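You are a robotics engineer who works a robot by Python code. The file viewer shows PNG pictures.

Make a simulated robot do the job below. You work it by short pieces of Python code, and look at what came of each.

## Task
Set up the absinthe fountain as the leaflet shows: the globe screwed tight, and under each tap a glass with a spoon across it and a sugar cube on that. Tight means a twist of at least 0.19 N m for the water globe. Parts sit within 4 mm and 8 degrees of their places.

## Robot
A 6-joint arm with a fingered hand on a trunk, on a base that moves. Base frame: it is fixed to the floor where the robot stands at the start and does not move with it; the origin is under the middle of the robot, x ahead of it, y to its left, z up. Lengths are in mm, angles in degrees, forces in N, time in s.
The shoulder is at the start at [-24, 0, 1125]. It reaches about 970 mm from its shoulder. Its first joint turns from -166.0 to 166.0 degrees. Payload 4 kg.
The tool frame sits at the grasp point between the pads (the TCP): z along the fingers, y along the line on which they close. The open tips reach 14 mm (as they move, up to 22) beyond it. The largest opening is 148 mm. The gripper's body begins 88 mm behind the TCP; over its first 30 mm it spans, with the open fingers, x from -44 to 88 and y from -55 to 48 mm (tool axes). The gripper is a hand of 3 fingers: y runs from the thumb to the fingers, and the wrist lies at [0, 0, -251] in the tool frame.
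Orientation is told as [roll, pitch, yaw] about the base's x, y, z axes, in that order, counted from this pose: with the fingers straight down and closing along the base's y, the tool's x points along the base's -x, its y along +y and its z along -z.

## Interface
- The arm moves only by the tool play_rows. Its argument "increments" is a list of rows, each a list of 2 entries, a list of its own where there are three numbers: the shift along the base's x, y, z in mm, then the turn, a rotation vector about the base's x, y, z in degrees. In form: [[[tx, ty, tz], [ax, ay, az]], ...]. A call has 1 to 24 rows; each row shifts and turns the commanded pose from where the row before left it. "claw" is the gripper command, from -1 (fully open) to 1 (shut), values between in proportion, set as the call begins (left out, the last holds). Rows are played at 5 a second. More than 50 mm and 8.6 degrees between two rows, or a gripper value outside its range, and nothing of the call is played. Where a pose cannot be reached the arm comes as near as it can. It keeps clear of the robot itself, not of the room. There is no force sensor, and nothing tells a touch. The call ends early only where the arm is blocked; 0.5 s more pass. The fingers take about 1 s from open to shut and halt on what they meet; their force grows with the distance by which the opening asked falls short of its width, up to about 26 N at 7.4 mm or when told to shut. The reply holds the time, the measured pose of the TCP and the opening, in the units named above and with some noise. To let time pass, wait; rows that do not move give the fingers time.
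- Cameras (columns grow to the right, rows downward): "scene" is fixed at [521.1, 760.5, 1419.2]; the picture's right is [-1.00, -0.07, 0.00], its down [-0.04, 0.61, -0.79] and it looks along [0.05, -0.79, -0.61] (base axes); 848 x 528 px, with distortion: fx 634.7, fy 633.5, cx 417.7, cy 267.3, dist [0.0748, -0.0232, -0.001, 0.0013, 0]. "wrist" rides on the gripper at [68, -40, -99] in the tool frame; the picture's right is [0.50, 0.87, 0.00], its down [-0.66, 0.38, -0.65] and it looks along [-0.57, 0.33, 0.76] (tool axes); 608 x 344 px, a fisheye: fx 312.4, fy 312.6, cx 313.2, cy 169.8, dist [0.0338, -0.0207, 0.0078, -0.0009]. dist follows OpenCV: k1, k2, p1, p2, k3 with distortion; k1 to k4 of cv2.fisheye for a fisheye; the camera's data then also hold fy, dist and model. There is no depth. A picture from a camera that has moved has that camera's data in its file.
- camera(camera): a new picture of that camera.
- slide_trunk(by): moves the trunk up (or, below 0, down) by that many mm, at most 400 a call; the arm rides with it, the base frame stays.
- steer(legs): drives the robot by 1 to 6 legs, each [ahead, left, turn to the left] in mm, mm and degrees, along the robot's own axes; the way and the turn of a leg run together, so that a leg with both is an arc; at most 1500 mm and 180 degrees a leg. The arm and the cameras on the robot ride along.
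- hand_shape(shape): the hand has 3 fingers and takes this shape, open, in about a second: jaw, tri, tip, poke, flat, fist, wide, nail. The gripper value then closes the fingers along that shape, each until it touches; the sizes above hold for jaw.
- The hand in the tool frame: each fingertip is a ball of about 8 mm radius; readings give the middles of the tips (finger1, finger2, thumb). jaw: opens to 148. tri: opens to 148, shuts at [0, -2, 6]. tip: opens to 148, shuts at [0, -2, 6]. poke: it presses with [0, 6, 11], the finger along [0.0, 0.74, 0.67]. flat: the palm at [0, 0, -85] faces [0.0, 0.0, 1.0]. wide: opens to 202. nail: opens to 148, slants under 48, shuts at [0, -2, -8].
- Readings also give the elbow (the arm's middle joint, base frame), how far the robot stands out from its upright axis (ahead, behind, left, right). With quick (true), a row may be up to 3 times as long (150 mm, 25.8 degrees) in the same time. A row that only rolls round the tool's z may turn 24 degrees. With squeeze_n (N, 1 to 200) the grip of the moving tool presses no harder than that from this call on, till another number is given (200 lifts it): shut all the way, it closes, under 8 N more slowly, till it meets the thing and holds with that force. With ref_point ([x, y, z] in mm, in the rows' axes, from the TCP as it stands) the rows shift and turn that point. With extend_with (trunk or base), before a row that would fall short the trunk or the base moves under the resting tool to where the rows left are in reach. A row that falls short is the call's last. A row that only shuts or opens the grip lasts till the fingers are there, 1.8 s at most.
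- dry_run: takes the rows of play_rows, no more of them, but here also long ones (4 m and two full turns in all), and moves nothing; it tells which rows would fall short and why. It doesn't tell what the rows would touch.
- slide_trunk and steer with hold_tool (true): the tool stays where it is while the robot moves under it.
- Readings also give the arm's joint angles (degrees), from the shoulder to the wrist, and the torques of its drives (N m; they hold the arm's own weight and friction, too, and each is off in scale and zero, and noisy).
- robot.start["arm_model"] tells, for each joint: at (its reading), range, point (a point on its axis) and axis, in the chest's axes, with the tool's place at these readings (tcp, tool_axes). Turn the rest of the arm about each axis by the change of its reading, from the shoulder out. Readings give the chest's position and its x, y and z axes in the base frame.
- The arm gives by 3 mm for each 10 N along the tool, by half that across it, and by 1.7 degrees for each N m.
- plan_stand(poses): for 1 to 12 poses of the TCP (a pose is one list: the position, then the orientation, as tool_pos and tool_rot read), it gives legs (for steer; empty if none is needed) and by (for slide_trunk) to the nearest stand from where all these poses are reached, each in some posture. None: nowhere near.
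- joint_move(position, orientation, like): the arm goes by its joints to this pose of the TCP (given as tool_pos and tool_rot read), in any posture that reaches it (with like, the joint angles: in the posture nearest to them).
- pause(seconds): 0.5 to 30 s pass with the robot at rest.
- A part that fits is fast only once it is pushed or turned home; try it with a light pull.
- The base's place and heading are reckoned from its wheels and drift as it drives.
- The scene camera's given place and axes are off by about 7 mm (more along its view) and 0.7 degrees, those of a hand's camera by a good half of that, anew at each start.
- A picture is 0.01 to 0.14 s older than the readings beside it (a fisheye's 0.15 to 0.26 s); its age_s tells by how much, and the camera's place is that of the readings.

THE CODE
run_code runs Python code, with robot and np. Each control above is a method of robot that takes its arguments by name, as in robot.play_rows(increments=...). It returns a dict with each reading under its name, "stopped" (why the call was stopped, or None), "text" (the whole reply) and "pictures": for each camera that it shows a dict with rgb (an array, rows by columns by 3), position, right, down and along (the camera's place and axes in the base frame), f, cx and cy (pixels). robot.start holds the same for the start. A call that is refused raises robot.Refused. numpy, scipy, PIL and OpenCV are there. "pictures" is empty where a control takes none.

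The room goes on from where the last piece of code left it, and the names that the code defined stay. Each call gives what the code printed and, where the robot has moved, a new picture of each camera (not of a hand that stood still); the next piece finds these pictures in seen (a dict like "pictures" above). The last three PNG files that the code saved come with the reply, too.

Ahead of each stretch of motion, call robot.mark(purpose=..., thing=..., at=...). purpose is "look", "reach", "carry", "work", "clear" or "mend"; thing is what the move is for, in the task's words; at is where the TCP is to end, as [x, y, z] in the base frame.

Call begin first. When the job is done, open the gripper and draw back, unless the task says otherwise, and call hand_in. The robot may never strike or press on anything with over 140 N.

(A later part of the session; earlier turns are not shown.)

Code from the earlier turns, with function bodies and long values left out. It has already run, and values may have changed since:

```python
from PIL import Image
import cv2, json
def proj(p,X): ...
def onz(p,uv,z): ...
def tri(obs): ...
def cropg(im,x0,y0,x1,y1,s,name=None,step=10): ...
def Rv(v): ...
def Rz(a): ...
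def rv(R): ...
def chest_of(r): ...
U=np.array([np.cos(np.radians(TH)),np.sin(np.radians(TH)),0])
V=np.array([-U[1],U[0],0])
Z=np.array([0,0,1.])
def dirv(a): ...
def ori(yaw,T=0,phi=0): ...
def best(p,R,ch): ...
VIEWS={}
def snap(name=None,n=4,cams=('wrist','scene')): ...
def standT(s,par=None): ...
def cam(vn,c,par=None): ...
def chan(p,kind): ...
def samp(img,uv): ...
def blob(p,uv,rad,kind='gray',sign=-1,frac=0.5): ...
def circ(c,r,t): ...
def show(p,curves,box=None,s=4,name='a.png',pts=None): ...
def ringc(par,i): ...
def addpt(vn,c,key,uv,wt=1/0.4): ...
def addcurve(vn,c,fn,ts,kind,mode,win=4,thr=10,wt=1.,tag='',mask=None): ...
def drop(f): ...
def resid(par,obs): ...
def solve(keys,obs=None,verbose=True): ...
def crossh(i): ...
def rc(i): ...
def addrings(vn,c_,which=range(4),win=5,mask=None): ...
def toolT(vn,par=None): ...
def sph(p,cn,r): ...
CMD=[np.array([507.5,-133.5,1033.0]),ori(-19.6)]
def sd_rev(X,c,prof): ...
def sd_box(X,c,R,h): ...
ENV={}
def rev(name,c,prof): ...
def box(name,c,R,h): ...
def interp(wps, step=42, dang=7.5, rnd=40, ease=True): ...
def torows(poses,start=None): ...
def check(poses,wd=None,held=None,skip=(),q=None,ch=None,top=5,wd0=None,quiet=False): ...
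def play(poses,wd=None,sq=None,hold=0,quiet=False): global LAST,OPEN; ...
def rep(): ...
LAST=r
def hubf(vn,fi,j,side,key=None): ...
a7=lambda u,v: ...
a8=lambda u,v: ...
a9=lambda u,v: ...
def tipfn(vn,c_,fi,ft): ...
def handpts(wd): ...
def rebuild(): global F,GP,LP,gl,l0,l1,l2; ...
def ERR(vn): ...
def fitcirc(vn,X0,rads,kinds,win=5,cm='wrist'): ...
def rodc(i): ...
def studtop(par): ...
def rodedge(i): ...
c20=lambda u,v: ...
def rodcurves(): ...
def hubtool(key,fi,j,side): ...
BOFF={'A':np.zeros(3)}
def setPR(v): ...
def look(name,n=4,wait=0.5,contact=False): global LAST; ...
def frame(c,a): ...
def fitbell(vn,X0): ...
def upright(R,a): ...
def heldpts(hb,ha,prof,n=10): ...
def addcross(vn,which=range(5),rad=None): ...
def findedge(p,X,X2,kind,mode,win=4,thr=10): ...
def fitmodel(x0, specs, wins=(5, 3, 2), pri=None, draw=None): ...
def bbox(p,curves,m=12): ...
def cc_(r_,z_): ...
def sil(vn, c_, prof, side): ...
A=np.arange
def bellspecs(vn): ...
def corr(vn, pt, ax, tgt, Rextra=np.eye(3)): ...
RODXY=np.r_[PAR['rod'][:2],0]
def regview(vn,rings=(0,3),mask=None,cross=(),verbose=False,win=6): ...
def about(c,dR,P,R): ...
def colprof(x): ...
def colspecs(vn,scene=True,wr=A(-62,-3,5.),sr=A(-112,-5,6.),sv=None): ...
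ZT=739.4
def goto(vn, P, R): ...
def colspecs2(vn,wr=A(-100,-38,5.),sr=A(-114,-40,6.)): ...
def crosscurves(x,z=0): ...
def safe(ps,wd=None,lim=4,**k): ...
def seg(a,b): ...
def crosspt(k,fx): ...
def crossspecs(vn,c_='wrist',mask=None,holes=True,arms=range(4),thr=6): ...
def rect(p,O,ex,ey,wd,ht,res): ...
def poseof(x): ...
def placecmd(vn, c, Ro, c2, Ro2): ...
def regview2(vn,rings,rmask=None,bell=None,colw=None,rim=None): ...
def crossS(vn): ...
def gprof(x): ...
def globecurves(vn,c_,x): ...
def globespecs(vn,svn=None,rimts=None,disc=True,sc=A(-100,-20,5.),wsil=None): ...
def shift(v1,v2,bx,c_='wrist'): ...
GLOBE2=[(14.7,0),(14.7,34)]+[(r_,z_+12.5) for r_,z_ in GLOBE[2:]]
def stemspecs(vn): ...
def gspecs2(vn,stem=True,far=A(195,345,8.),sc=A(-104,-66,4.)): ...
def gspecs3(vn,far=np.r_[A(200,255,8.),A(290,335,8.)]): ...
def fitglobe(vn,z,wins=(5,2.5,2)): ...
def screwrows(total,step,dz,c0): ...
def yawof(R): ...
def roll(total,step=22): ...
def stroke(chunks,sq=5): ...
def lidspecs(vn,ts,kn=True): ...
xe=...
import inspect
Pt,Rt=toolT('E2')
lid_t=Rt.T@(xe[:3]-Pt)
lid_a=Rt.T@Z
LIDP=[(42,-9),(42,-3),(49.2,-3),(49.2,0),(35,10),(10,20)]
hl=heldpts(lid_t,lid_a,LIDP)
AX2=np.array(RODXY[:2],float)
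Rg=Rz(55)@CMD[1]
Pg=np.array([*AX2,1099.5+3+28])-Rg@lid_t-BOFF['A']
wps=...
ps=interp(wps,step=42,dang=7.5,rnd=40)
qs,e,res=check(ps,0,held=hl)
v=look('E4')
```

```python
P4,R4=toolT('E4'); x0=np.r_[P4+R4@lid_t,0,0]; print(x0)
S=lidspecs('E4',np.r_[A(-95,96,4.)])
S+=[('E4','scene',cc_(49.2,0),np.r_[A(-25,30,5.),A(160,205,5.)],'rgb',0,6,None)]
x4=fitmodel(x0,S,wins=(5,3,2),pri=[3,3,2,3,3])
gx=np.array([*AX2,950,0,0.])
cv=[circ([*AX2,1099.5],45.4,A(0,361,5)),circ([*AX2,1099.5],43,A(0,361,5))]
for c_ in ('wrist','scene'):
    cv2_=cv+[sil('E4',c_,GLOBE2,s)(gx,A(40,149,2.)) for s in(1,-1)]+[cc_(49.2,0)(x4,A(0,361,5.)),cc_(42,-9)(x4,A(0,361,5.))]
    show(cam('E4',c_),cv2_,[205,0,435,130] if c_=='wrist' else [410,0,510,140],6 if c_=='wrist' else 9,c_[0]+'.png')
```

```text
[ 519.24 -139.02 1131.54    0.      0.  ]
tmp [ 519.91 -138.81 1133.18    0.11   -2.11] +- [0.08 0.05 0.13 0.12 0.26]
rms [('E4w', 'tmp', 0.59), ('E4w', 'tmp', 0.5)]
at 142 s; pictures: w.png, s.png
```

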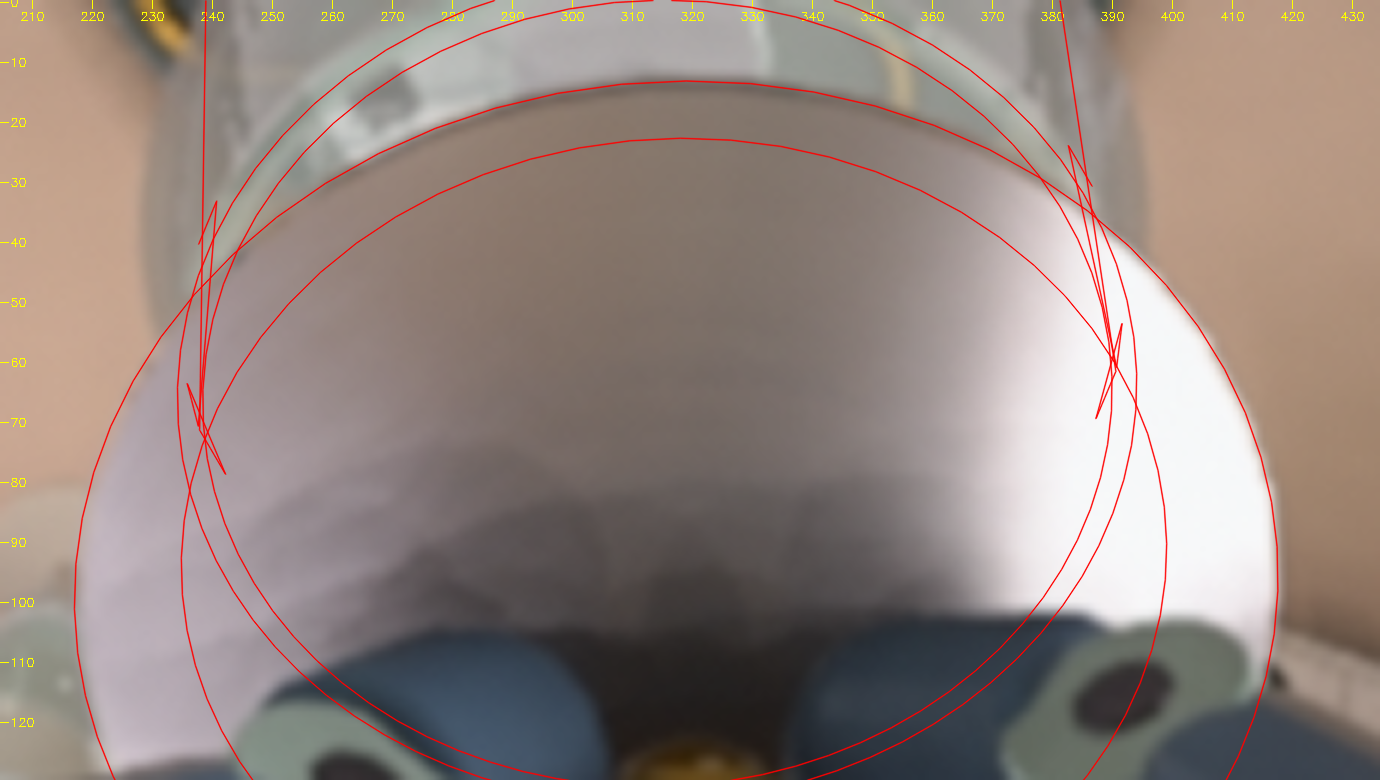

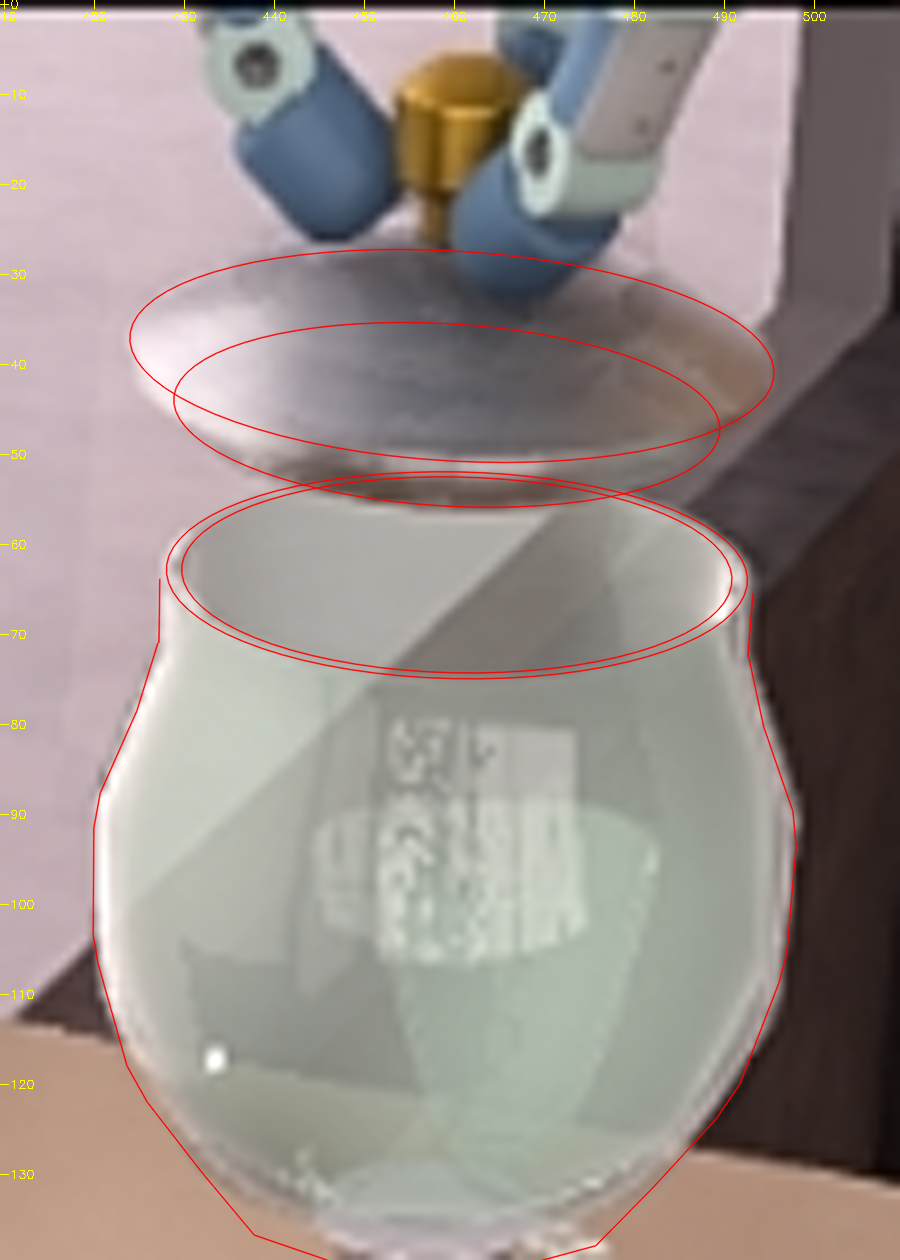

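```python
ax4=Rv([x4[3],x4[4],0])@Z
P1,R1=corr('E4',x4[:3],ax4,np.array([*AX2,1112.0]))
print(P1-CMD[0],rv(R1@CMD[1].T))
P0_,R0__=CMD
ps=[(P0_+(P1-P0_)*[.8,.8,.45],R1),(P0_+(P1-P0_)*[1,1,.85],R1),(P1,R1)]
r=play(ps)
v=look('E5')
P5,R5=toolT('E5'); x0=np.r_[P5+R5@(R4.T@(x4[:3]-P4)),0,0]; print(x0)
S=lidspecs('E5',np.r_[A(-95,96,4.)])
S+=[('E5','scene',cc_(49.2,0),np.r_[A(-25,30,5.),A(160,205,5.)],'rgb',0,6,None)]
x5=fitmodel(x0,S,wins=(4,3,2),pri=[3,3,2,3,3])
for c_ in ('wrist','scene'):
    cv2_=cv+[circ([*AX2,1060],56.5,A(0,361,5)),circ([*AX2,1039],56.5,A(0,361,5))]+[cc_(49.2,0)(x5,A(0,361,5.)),cc_(42,-9)(x5,A(0,361,5.))]
    show(cam('E5',c_),cv2_,[205,0,435,130] if c_=='wrist' else [410,0,510,110],6 if c_=='wrist' else 9,c_[0]+'.png')
```

```text
[ -1.18  -0.6  -21.16] [-0.11  2.11 -0.  ]
t 143.3 pos [517.6, -141.0, 1141.3] err [ 1.41 -1.18 -0.02] [ 0.15 -0.19 -0.17] w 17.8 q [-14.3, -8.9, 0.0, 115.9, -0.6, 60.8, -65.1] 
   tq [-0.18, -9.38, -0.05, -8.13, 0.01, -0.1, -0.1] tips [[13.2, 9.0, 4.4], [-12.7, 8.7, 6.5], [0.0, -14.3, 5.3]]
E5 P [ 517.21 -140.87 1142.15] read-Pm [-0.35 -0.   -0.78] Pm-cmd-b [ 1.78 -0.09  0.41] rot-cmd [ 0.19 -0.17 -0.15] w 17.8
[ 517.29 -139.87 1111.26    0.      0.  ]
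tmp [ 517.39 -139.85 1111.21   -0.12   -0.34] +- [0.07 0.05 0.13 0.12 0.26]
rms [('E5w', 'tmp', 0.69), ('E5w', 'tmp', 0.45)]
at 144 s; pictures: scene, wrist, w.png, s.png
```

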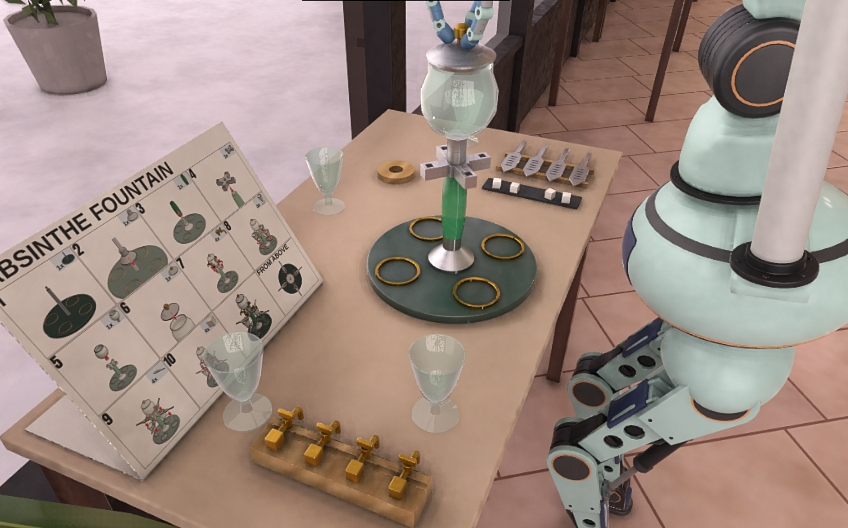

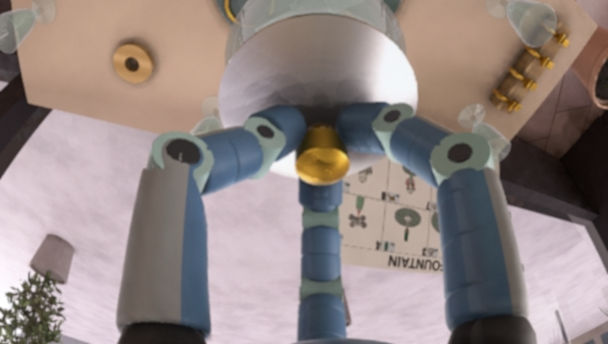

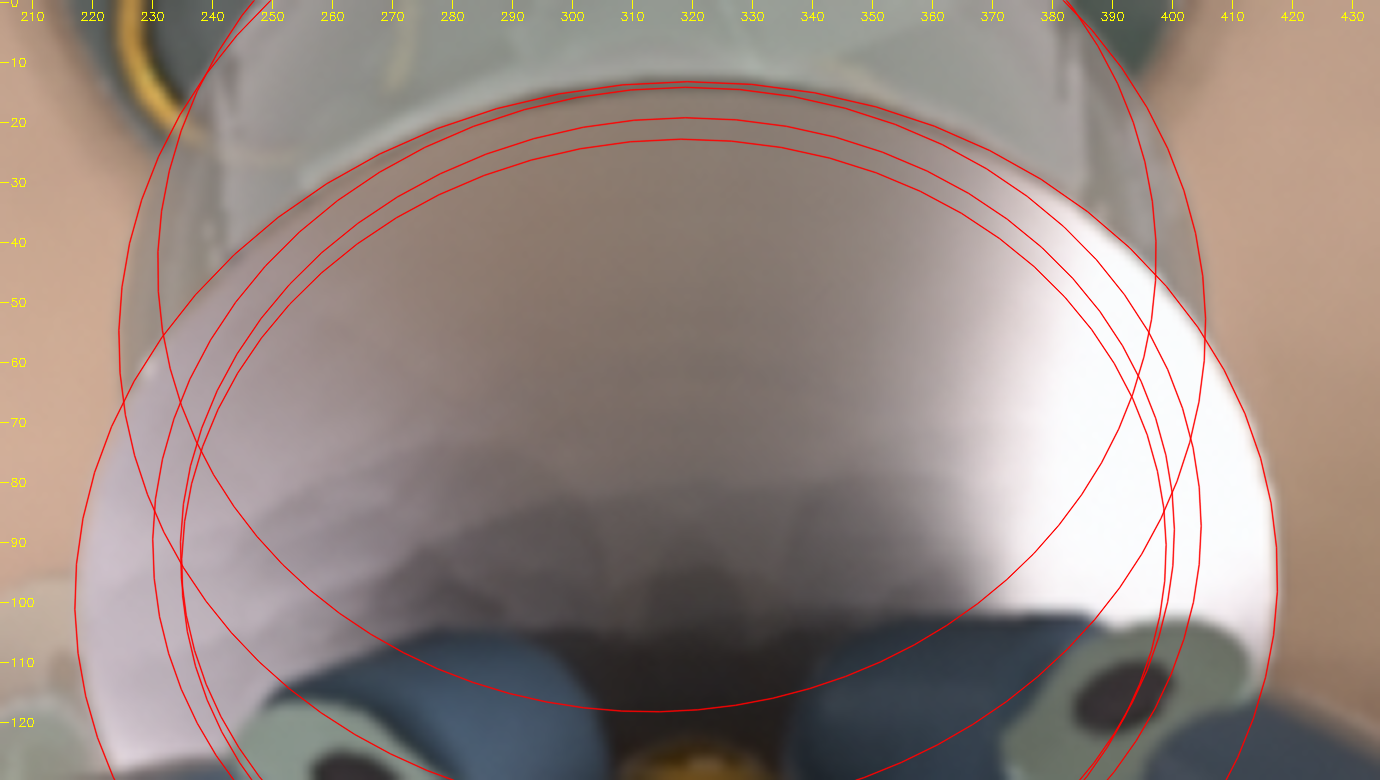

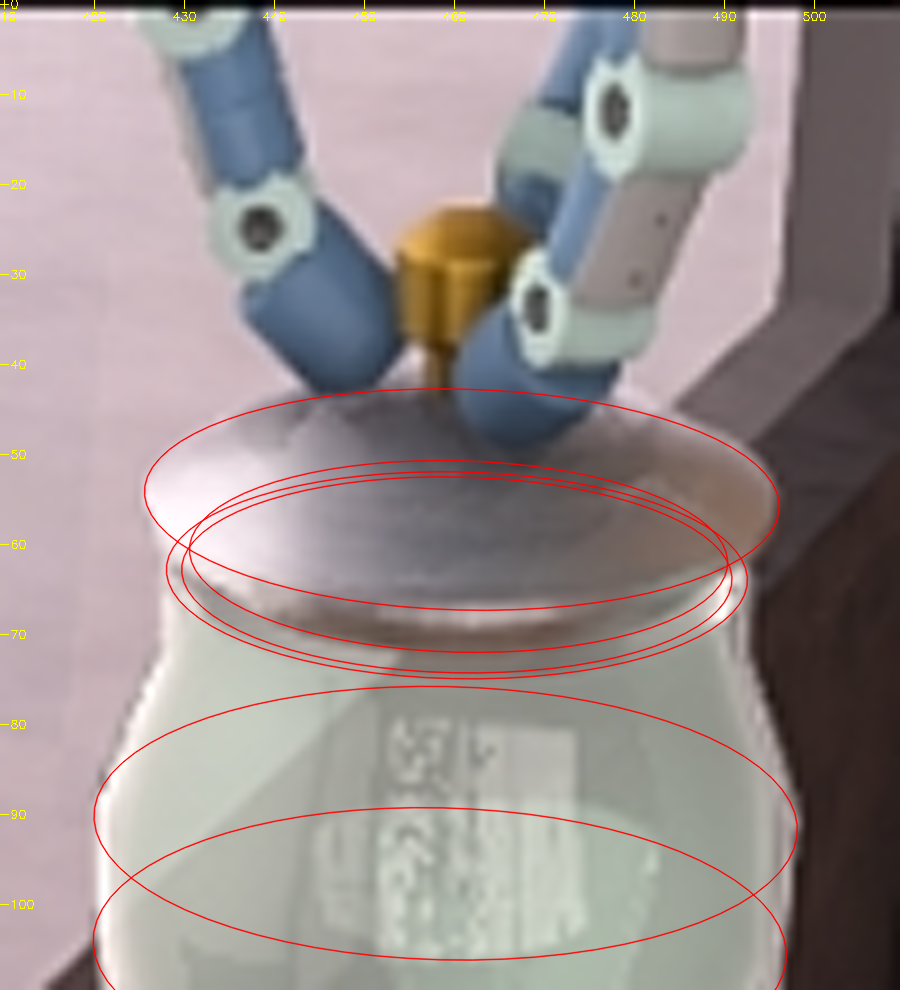

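```python
P0_,R0__=CMD; d=np.array([0.2,0.35,0])
ps=[(P0_+d+[0,0,-z],R0__) for z in (2.5,5,7,9,10.5)]
r=play(ps)
v=look('E6',contact=True)
P6,R6=toolT('E6'); x0=np.r_[P6+R6@(R4.T@(x4[:3]-P4)),0,0]; print(x0)
S=lidspecs('E6',np.r_[A(-95,96,4.)])
S+=[('E6','scene',cc_(49.2,0),np.r_[A(-25,30,5.),A(160,205,5.)],'rgb',0,6,None)]
x6=fitmodel(x0,S,wins=(4,3,2),pri=[3,3,2,3,3])
print(LAST['joint torques'])
cropg(v['scene']['rgb'],410,10,510,110,9,'s.png')
```

```text
t 145.3 pos [518.7, -138.3, 1132.7] err [2.31 1.17 1.88] [ 0.19 -0.33 -0.17] w 17.6 q [-14.4, -8.4, 0.0, 117.1, -0.6, 59.0, -65.0] 
   tq [-0.15, -9.31, -0.16, -8.18, 0.11, 0.04, -0.14] tips [[13.2, 9.0, 4.4], [-12.8, 7.9, 5.8], [0.0, -14.3, 5.3]]
E6 P [ 517.5  -139.24 1133.23] read-Pm [ 1.1   0.94 -0.53] Pm-cmd-b [1.33 1.22 1.87] rot-cmd [ 0.24 -0.24 -0.14] w 17.6
[ 517.61 -138.21 1102.33    0.      0.  ]
tmp [ 517.94 -138.15 1102.21    0.07   -0.68] +- [0.07 0.05 0.14 0.12 0.28]
rms [('E6w', 'tmp', 0.71), ('E6w', 'tmp', 0.56)]
[-0.51, -8.64, -0.1, -7.85, 0.07, 0.05, -0.06]
at 146 s; pictures: scene, wrist, s.png
```

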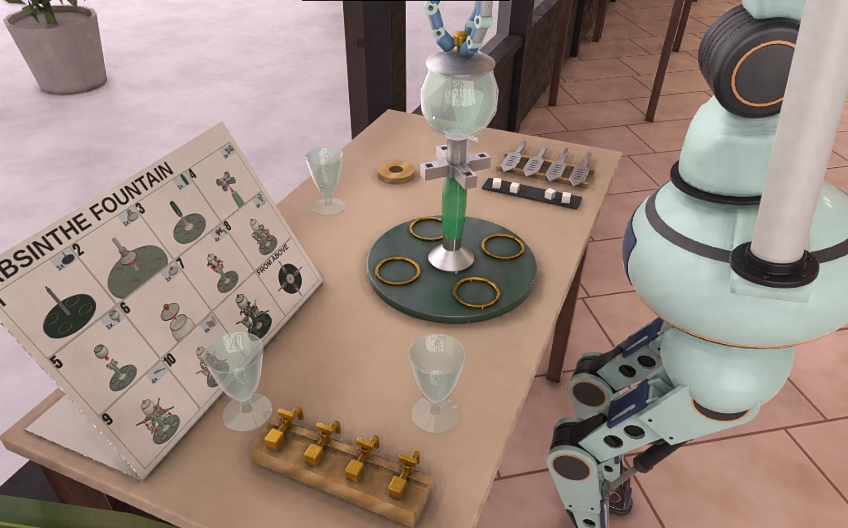

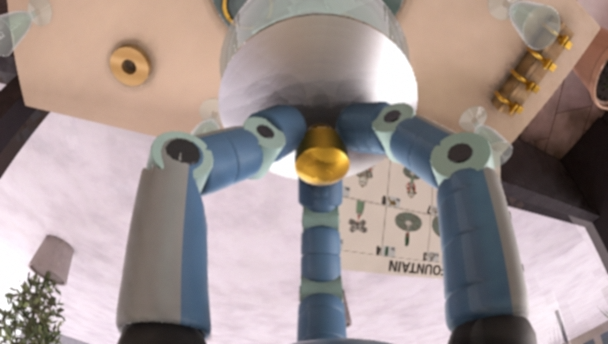

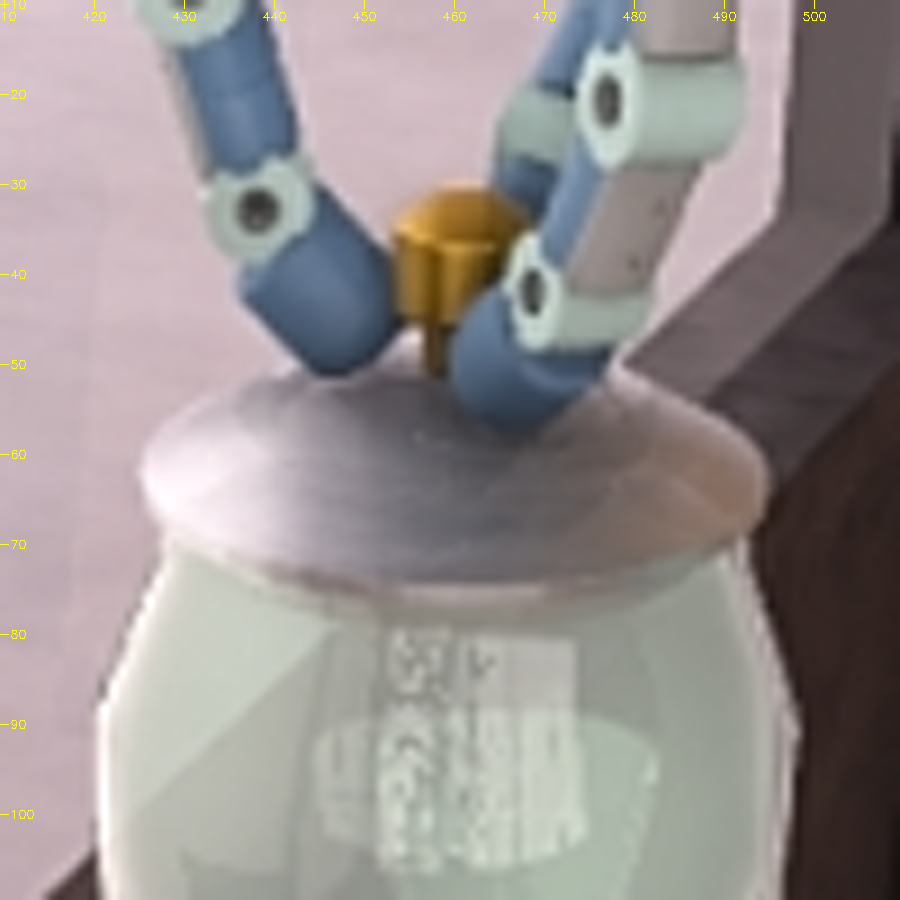

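```python
P0_,R0__=CMD; d=np.array([-0.3,-0.8,0])
robot.mark(purpose='work',thing='lid',at=[float(x) for x in P0_+d-[0,0,3.5]])
ps=[(P0_+d+[0,0,-z],R0__) for z in (1.8,3.5)]
r=play(ps)
v=look('E7',contact=True)
P6,R6=toolT('E7'); x0=np.r_[P6+R6@(R4.T@(x4[:3]-P4)),0,0]; print(x0)
S=lidspecs('E7',np.r_[A(-95,96,4.)])
S+=[('E7','scene',cc_(49.2,0),np.r_[A(-25,30,5.),A(160,205,5.)],'rgb',0,6,None)]
x7=fitmodel(x0,S,wins=(4,3,2),pri=[3,3,2,3,3])
print(LAST['joint torques'])
Image.fromarray(np.hstack([cropg(VIEWS[k]['scene']['rgb'],410,10,510,110,7) for k in ('E6','E7')])).save('s.png')
```

```text
t 146.7 pos [517.1, -140.7, 1132.1] err [ 1.01 -0.43  4.78] [ 0.19 -0.33 -0.17] w 18.0 q [-14.2, -8.4, 0.0, 117.2, -0.5, 58.9, -65.3] 
   tq [-0.28, -5.82, -0.87, -5.29, -0.22, 0.47, -0.06] tips [[13.2, 9.0, 4.4], [-13.3, 8.5, 6.4], [0.0, -14.3, 5.3]]
E7 P [ 516.91 -141.2  1132.63] read-Pm [ 0.19  0.5  -0.53] Pm-cmd-b [1.04 0.06 4.77] rot-cmd [ 0.22 -0.28 -0.2 ] w 18.0
[ 517.04 -140.18 1101.74    0.      0.  ]
tmp [ 517.6  -139.76 1101.77    0.     -0.72] +- [0.07 0.05 0.14 0.12 0.27]
rms [('E7w', 'tmp', 0.7), ('E7w', 'tmp', 0.57)]
[0.1, -6.45, -0.25, -5.34, -0.18, 0.32, -0.1]
at 147 s; pictures: scene, wrist, s.png
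```

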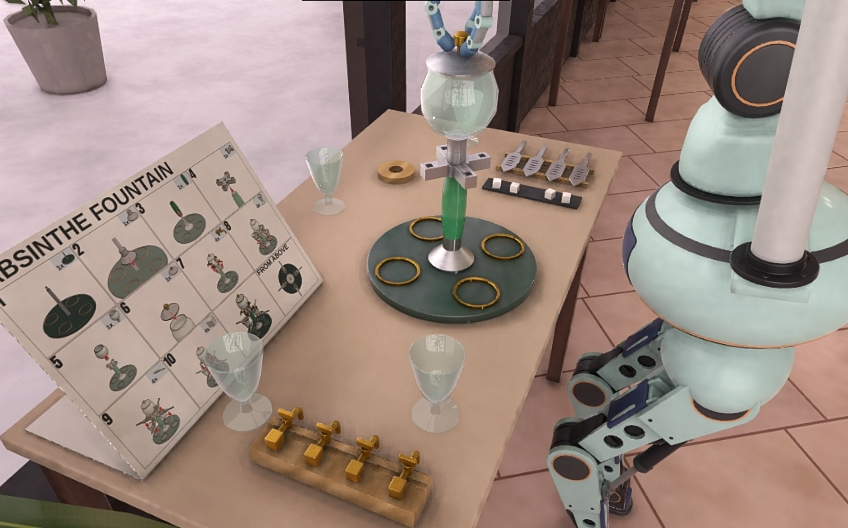

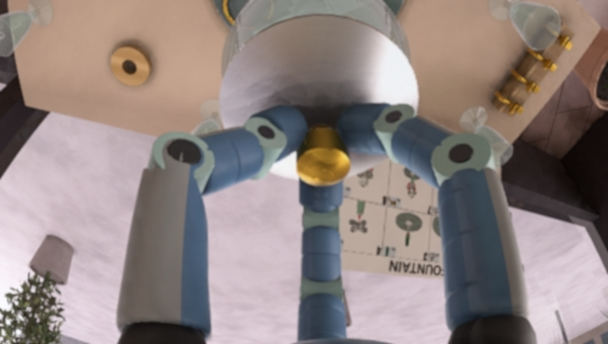

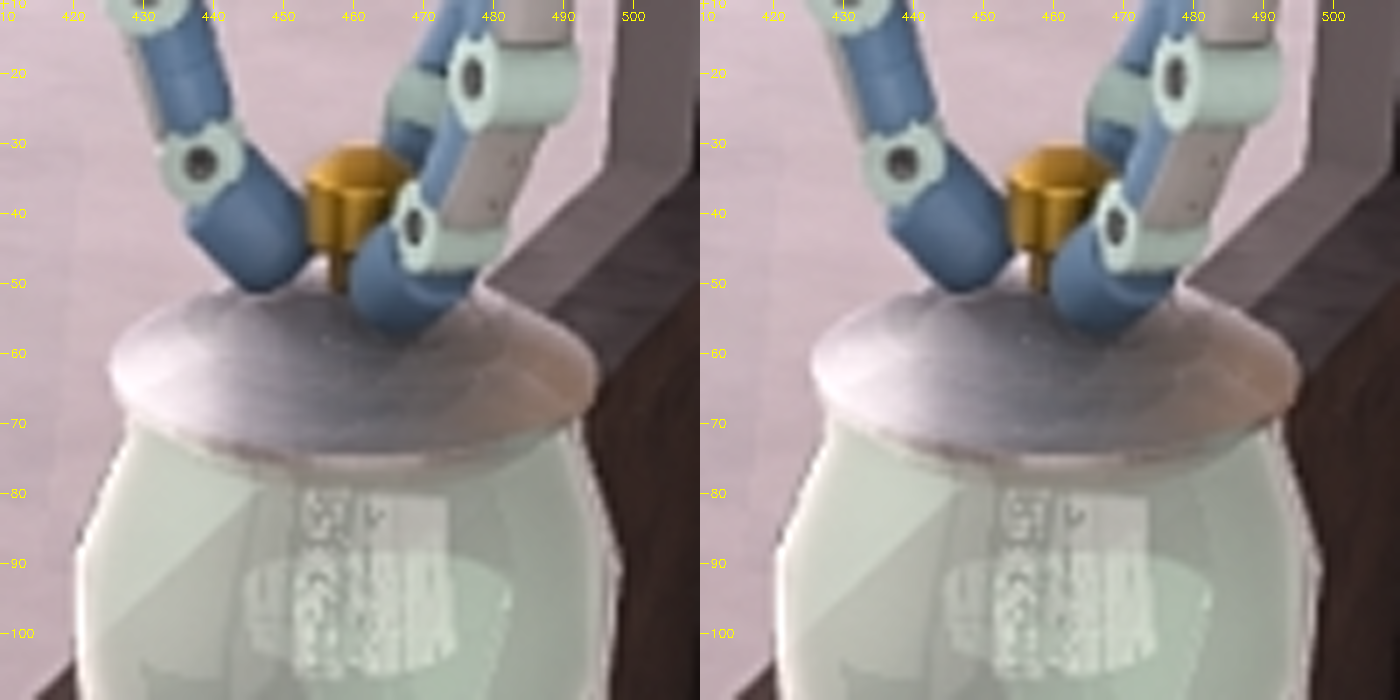

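```python
rev('lid',[*AX2,1101.8],[(49.2,-3),(49.2,0),(35,10),(11,20),(11,37),(2,42)])
# average all scene pictures in which the taps are unobstructed
names=['E2','E3','E4','E5','E6','E7']
def sceneavg(names):
    im=np.mean([VIEWS[k]['scene']['f32'] for k in names],0); p=cam(names[0],'scene'); p['f32']=im; p['rgb']=np.clip(im+.5,0,255).astype(np.uint8); return p
ps_=sceneavg(names)
cropg(ps_['rgb'],245,395,440,528,8,'a.png')
ims=[cv2.resize(VIEWS[k]['wrist']['rgb'],None,fx=1.3,fy=1.3) for k in ('C1','C2','C3','C4')]
Image.fromarray(np.vstack([np.hstack(ims[:2]),np.hstack(ims[2:])])).save('b.png')
```

```text
at 147 s; pictures: a.png, b.png
```

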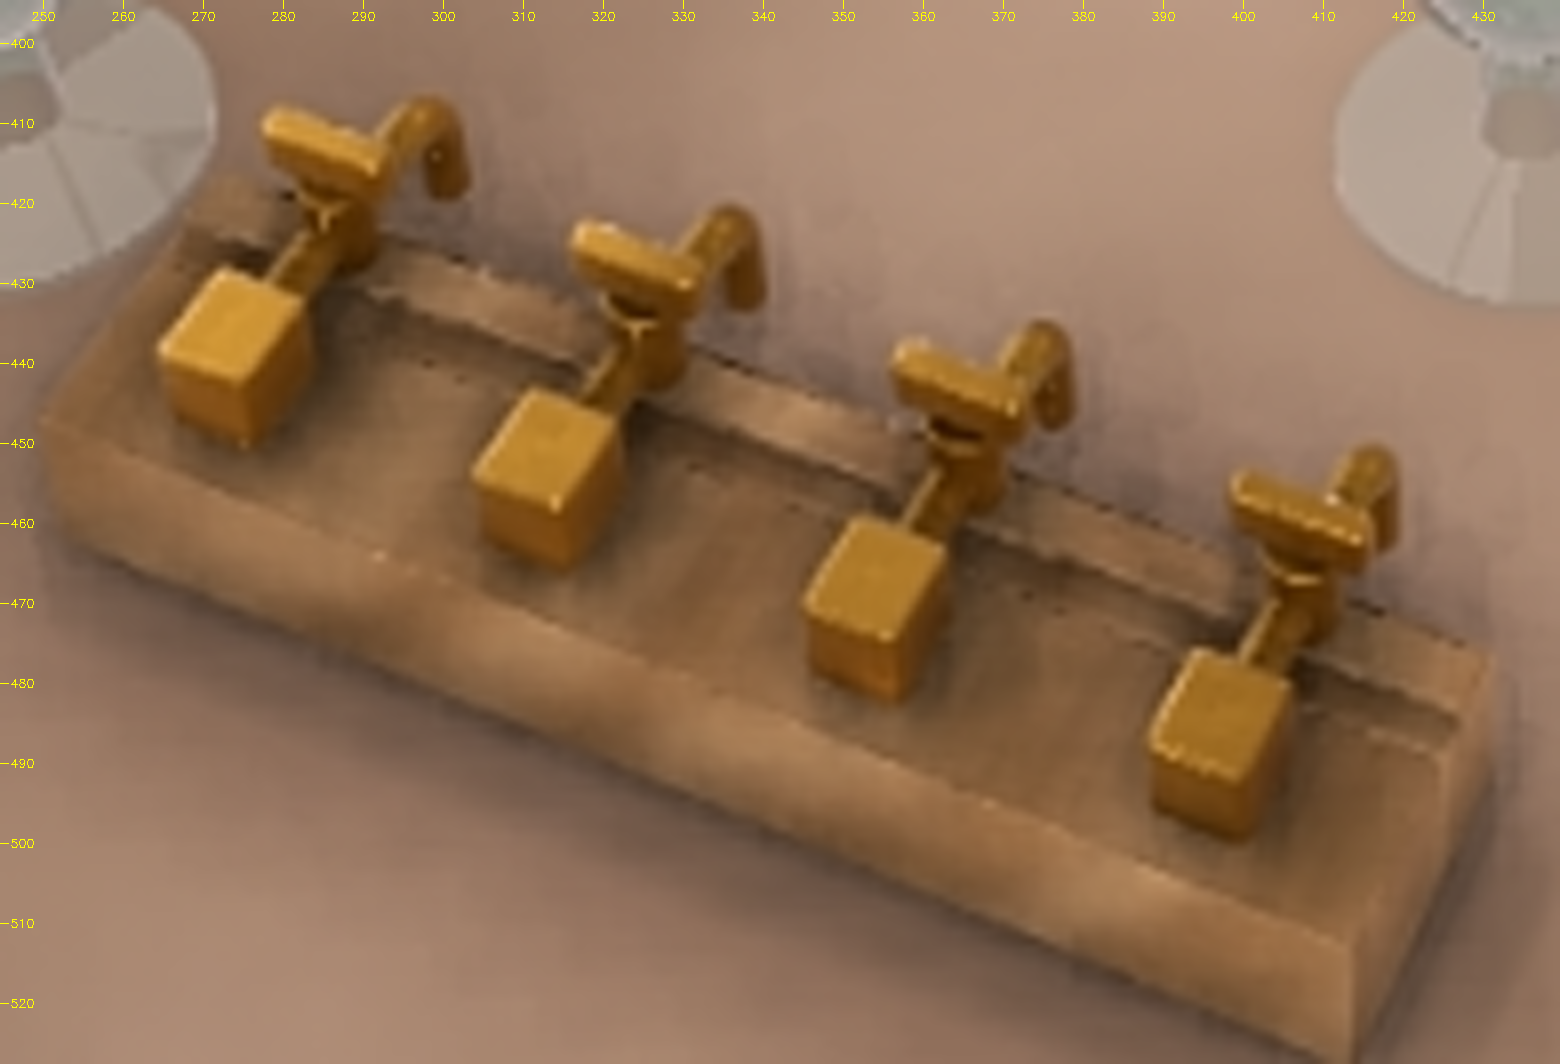

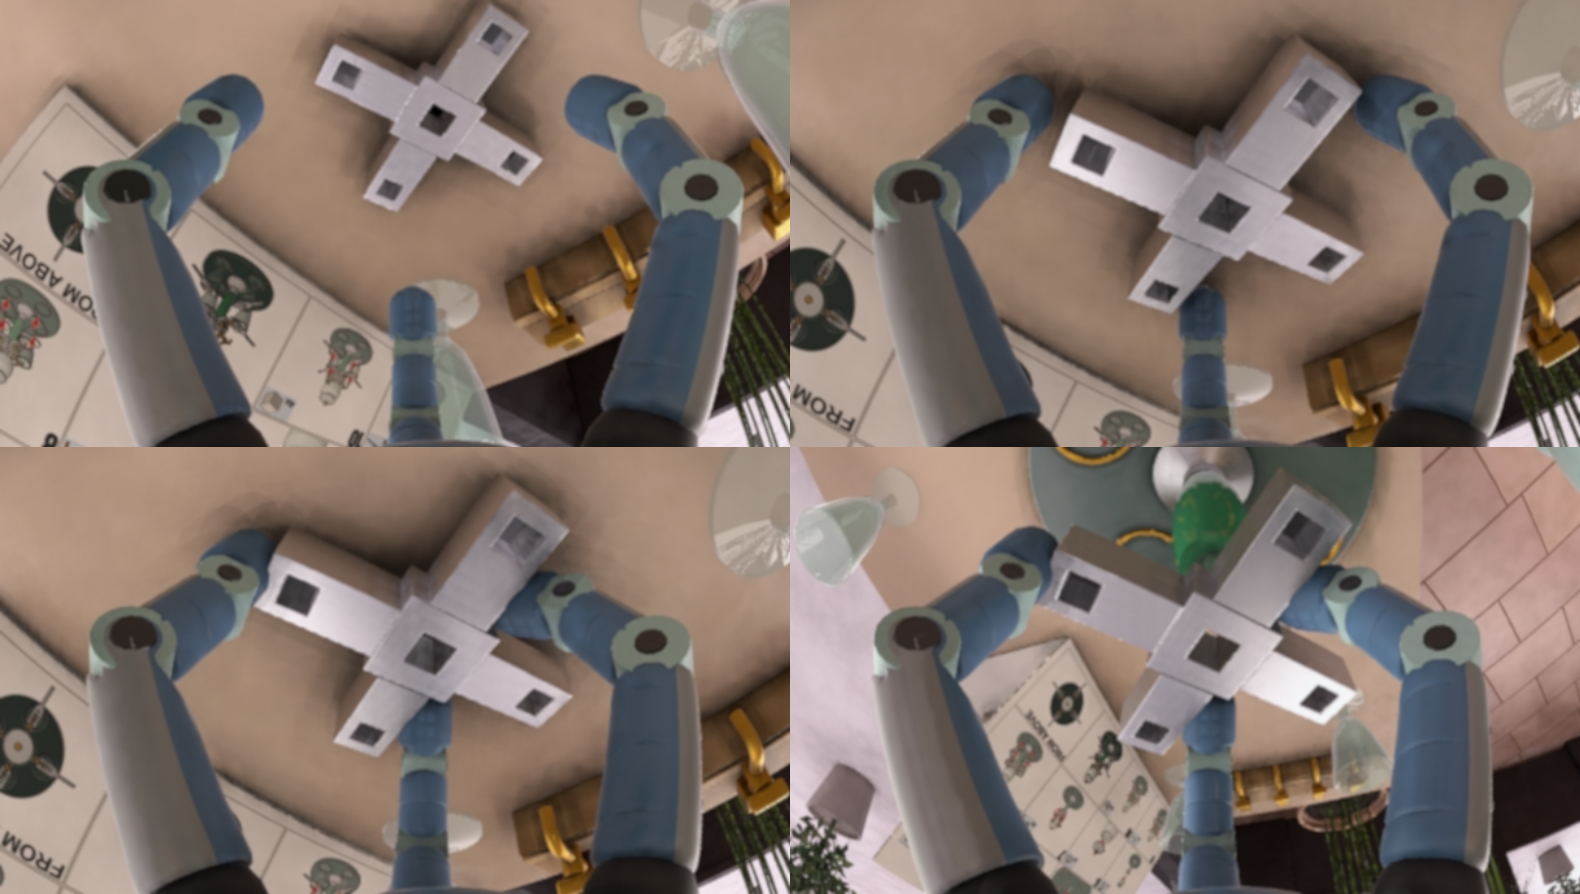

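```python
TP=np.array([[729,277,783],[677,296,783],[624,315,783],[572,333,783.]])
ims=[]
for k,v in VIEWS.items():
    if 'stand' not in v or k=='start': continue
    try: p=cam(k,'wrist')
    except Exception as e: print(k,e); continue
    uv=proj(p,TP); d=np.linalg.norm(TP-p['position'],axis=1); fr=(TP-p['position'])@p['along']
    ok=(uv[:,0]>0)&(uv[:,0]<608)&(uv[:,1]>0)&(uv[:,1]<344)&(fr>0)
    if ok.any(): print(k,ok.sum(),d.round(0),uv[0].round(0),uv[3].round(0))
```

```text
A0 4 [629. 620. 615. 615.] [508. 196.] [572. 134.]
A7 3 [641. 631. 626. 625.] [453.  69.] [500.  -2.]
A8 4 [633. 623. 617. 617.] [471.  82.] [521.  11.]
A9 4 [626. 616. 611. 610.] [477.  88.] [527.  17.]
A10 4 [571. 561. 555. 554.] [541. 158.] [606.  83.]
A11 4 [575. 566. 561. 561.] [523. 182.] [591. 111.]
B3 4 [645. 636. 631. 631.] [533. 126.] [585.  57.]
B4 4 [638. 629. 625. 624.] [541. 146.] [593.  74.]
B5 4 [637. 628. 623. 623.] [539. 143.] [591.  72.]
B6 4 [631. 622. 617. 617.] [541. 147.] [594.  75.]
B7 2 [564. 554. 549. 549.] [579. 198.] [647. 119.]
C1 4 [296. 290. 295. 309.] [438. 263.] [600. 175.]
C2 3 [268. 261. 265. 280.] [448. 332.] [636. 235.]
C3 3 [268. 261. 265. 280.] [448. 332.] [637. 235.]
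C4 4 [627. 623. 624. 630.] [349. 278.] [433. 262.]
C5 4 [615. 612. 613. 618.] [349. 288.] [435. 270.]
C6 4 [613. 609. 610. 615.] [350. 290.] [437. 272.]
C7 4 [607. 603. 604. 609.] [351. 296.] [439. 278.]
D1 4 [859. 871. 887. 905.] [421. 336.] [481. 323.]
D3 3 [848. 860. 876. 894.] [425. 348.] [486. 335.]
D4 3 [848. 860. 876. 894.] [424. 347.] [485. 335.]
D5 3 [848. 860. 876. 894.] [424. 347.] [485. 335.]
D6 4 [671. 672. 678. 687.] [192. 208.] [267. 231.]
D7 4 [663. 664. 669. 678.] [192. 217.] [267. 240.]
D8 4 [658. 659. 664. 673.] [190. 220.] [266. 243.]
D10 4 [628. 632. 640. 653.] [ 67. 132.] [128. 193.]
D11 4 [621. 625. 634. 647.] [ 63. 135.] [124. 196.]
D12 4 [621. 625. 634. 647.] [ 61. 132.] [122. 193.]
D13 3 [624. 615. 610. 610.] [567. 122.] [610.  40.]
D14 3 [614. 605. 600. 599.] [586.  88.] [617.  -4.]
E4 4 [701. 692. 687. 686.] [512.  94.] [559.  30.]
E5 4 [688. 679. 674. 674.] [517. 108.] [565.  43.]
E6 4 [681. 672. 667. 667.] [518. 110.] [567.  45.]
E7 4 [682. 673. 668. 668.] [519. 111.] [568.  45.]
at 147 s; pictures: none, as the robot has not moved
```

```python
a=cropg(VIEWS['C1']['wrist']['rgb'],380,100,608,280,6)
Image.fromarray(a).save('a.png')
b=np.hstack([cropg(VIEWS['E6']['wrist']['rgb'],480,20,580,125,8),cropg(VIEWS['D8']['wrist']['rgb'],175,170,275,275,8)])
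Image.fromarray(b).save('b.png')
pS=ps_
def c2p(xy,x0,y0,s): return (np.array(xy,float)+.5)/s-.5+[x0,y0]
tops={0:[(222,268),(305,292),(243,375),(158,348)],1:[(532,387),(617,415),(560,503),(470,475)],2:[(857,514),(948,543),(895,640),(800,607)],3:[(1192,648),(1292,678),(1243,778),(1147,742)]}
for z in (779,783,787):
    print(z)
    for k,c_ in tops.items():
        X=onz(pS,c2p(c_,245,395,8),z); print(k,X.mean(0),np.linalg.norm(np.roll(X,-1,0)-X,axis=1).round(1),np.degrees(np.arctan2(*((X[0]+X[1]-X[2]-X[3])[1::-1]))).round(1))
```

```text
779
0 [727.98 269.45 779.  ] [14.3 16.7 14.7 16.4] -110.6
1 [675.93 289.11 779.  ] [14.4 16.8 14.8 17.2] -109.9
2 [623.44 308.74 779.  ] [14.7 17.5 15.2 17.2] -109.2
3 [571.44 327.89 779.  ] [15.3 17.3 14.8 16.3] -108.4
783
0 [726.7  272.49 783.  ] [14.2 16.6 14.6 16.3] -110.6
1 [674.98 292.04 783.  ] [14.3 16.7 14.7 17.1] -109.9
2 [622.82 311.54 783.  ] [14.6 17.4 15.1 17.1] -109.2
3 [571.14 330.57 783.  ] [15.2 17.2 14.8 16.2] -108.4
787
0 [725.41 275.54 787.  ] [14.1 16.5 14.5 16.2] -110.6
1 [674.02 294.96 787.  ] [14.2 16.6 14.7 17. ] -109.9
2 [622.19 314.34 787.  ] [14.5 17.3 15.  17. ] -109.2
3 [570.84 333.25 787.  ] [15.1 17.1 14.7 16.1] -108.4
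at 147 s; pictures: a.png, b.png
```

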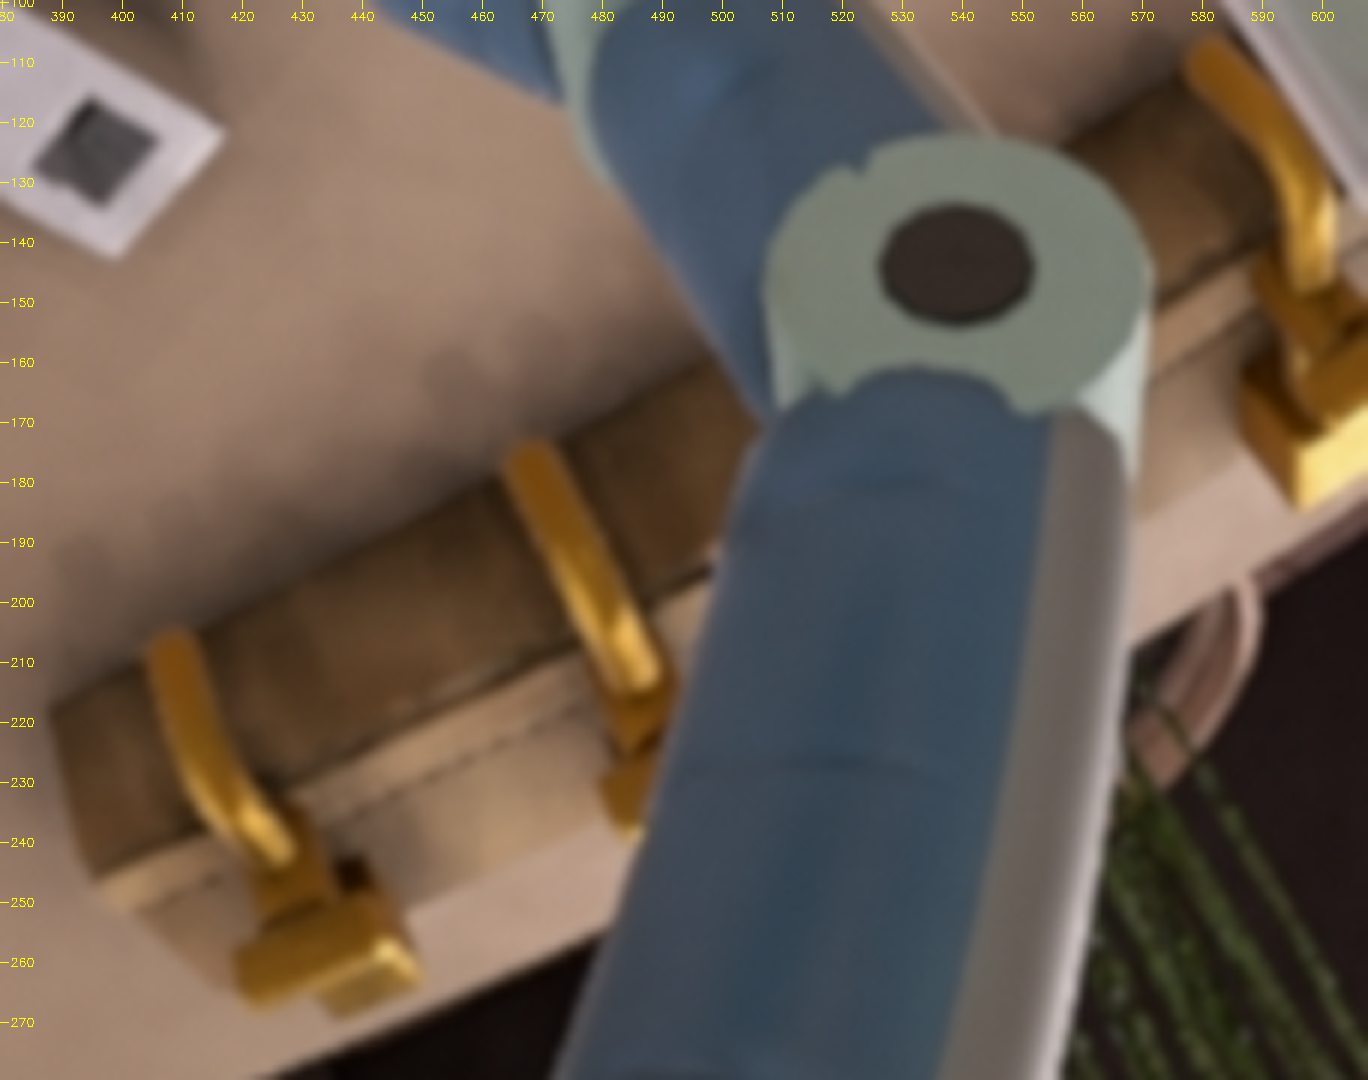

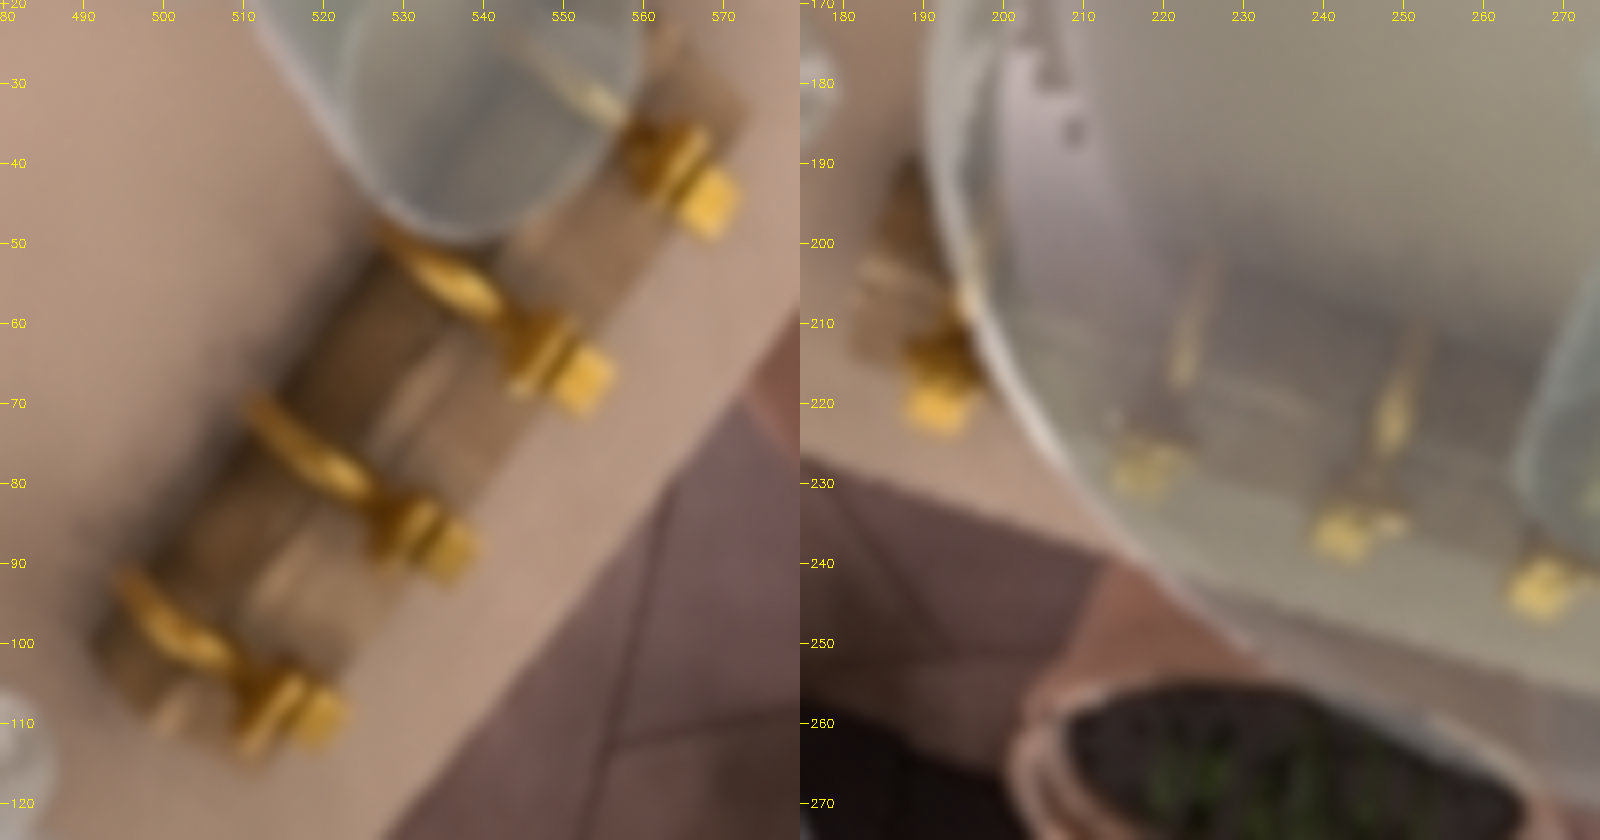

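```python
pC=cam('C1','wrist'); pE=cam('E6','wrist')
s_=lambda xy:c2p(xy,245,395,8); c_=lambda xy:c2p(xy,380,100,6); e_=lambda xy:c2p(xy,480,20,8)
F_={'tip0':[(pS,s_((449,186))),(pC,c_((168,645))),(pE,e_((125,575)))],
'tip1':[(pS,s_((746,296))),(pC,c_((527,455))),(pE,e_((256,403)))],
'tip3':[(pS,s_((1380,538))),(pC,c_((1207,52)))],
'han0':[(pS,s_((325,137))),(pC,c_((335,978))),(pE,e_((272,716)))],
'han1':[(pS,s_((635,252))),(pE,e_((408,540)))],
'blk0':[(pS,s_((232,321))),(pE,e_((318,714)))],
'blk1':[(pS,s_((545,445))),(pE,e_((449,549)))],
'blk2':[(pS,s_((875,576))),(pE,e_((583,378)))],
'blk3':[(pS,s_((1218,711))),(pE,e_((708,202)))],
'rackFL':[(pS,s_((233,172))),(pC,c_((97,880)))],
}
TF={}
for k,o in F_.items():
    X,e=tri(o); TF[k]=X; print(k,X,e,'u,v',X@U,X@V)
print(onz(pC,c_((50,713)),ZT),onz(pS,s_((65,545)),ZT),onz(pS,s_((1490,765)),ZT))
for xy in [(40,420),(1352,940),(1492,655),(1445,755),(1462,715)]: print([onz(pS,s_(xy),z).round(1) for z in (765,770,775)])
```

```text
tip0 [706.73 223.44 755.61] [array([0.1, 0.1]), array([0.6, 0.1]), array([-0.3,  0.2])] u,v 590.8263362805617 447.5616529032171
tip1 [654.89 242.74 756.01] [array([0.1, 0.1]), array([0.7, 0.7]), array([-0.4, -0.1])] u,v 535.516507867987 448.3614852981529
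tip3 [550.97 280.94 755.62] [array([ 0.2, -0. ]), array([-0.2,  0.2])] u,v 424.807399528455 449.4856546064334
han0 [715.63 249.66 798.35] [array([0.3, 0.2]), array([-1.5,  0.8]), array([ 0.3, -0.3])] u,v 590.4192344813113 475.2531351309009
han1 [664.6  268.13 798.06] [array([0., 0.]), array([-0.,  0.])] u,v 536.1512960398372 475.5338504710292
blk0 [724.63 275.32 785.81] [array([0.8, 0.4]), array([-0.1,  0.5])] u,v 590.2826124894547 502.4421139196564
blk1 [673.42 294.45 785.7 ] [array([0.7, 0.3]), array([-0.1,  0.4])] u,v 535.624585865436 503.2851640123336
blk2 [621.79 314.12 786.33] [array([0.4, 0.2]), array([-0.1,  0.3])] u,v 480.3871758062882 504.49992063944023
blk3 [570.82 332.68 786.07] [array([0.1, 0. ]), array([-0. ,  0.1])] u,v 426.147985676834 504.88145806840225
rackFL [738.1  234.5  771.05] [array([-0.4, -0.3]), array([ 0.5, -0.5])] u,v 616.6730711243727 468.5067896994793
[739.56 233.05 739.4 ] [755.99 282.69 739.4 ] [533.04 307.83 739.4 ]
[array([757.1, 278.7, 765. ]), array([755.3, 282.4, 770. ]), array([753.5, 286.1, 775. ])]
[array([550.7, 353.2, 765. ]), array([550.5, 356.3, 770. ]), array([550.3, 359.4, 775. ])]
[array([533.2, 306.7, 765. ]), array([533.1, 310.1, 770. ]), array([533. , 313.5, 775. ])]
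[array([539.2, 323.5, 765. ]), array([539.1, 326.9, 770. ]), array([539. , 330.2, 775. ])]
[array([537.1, 316.9, 765. ]), array([537. , 320.2, 770. ]), array([536.9, 323.6, 775. ])]
at 147 s; pictures: none, as the robot has not moved
```

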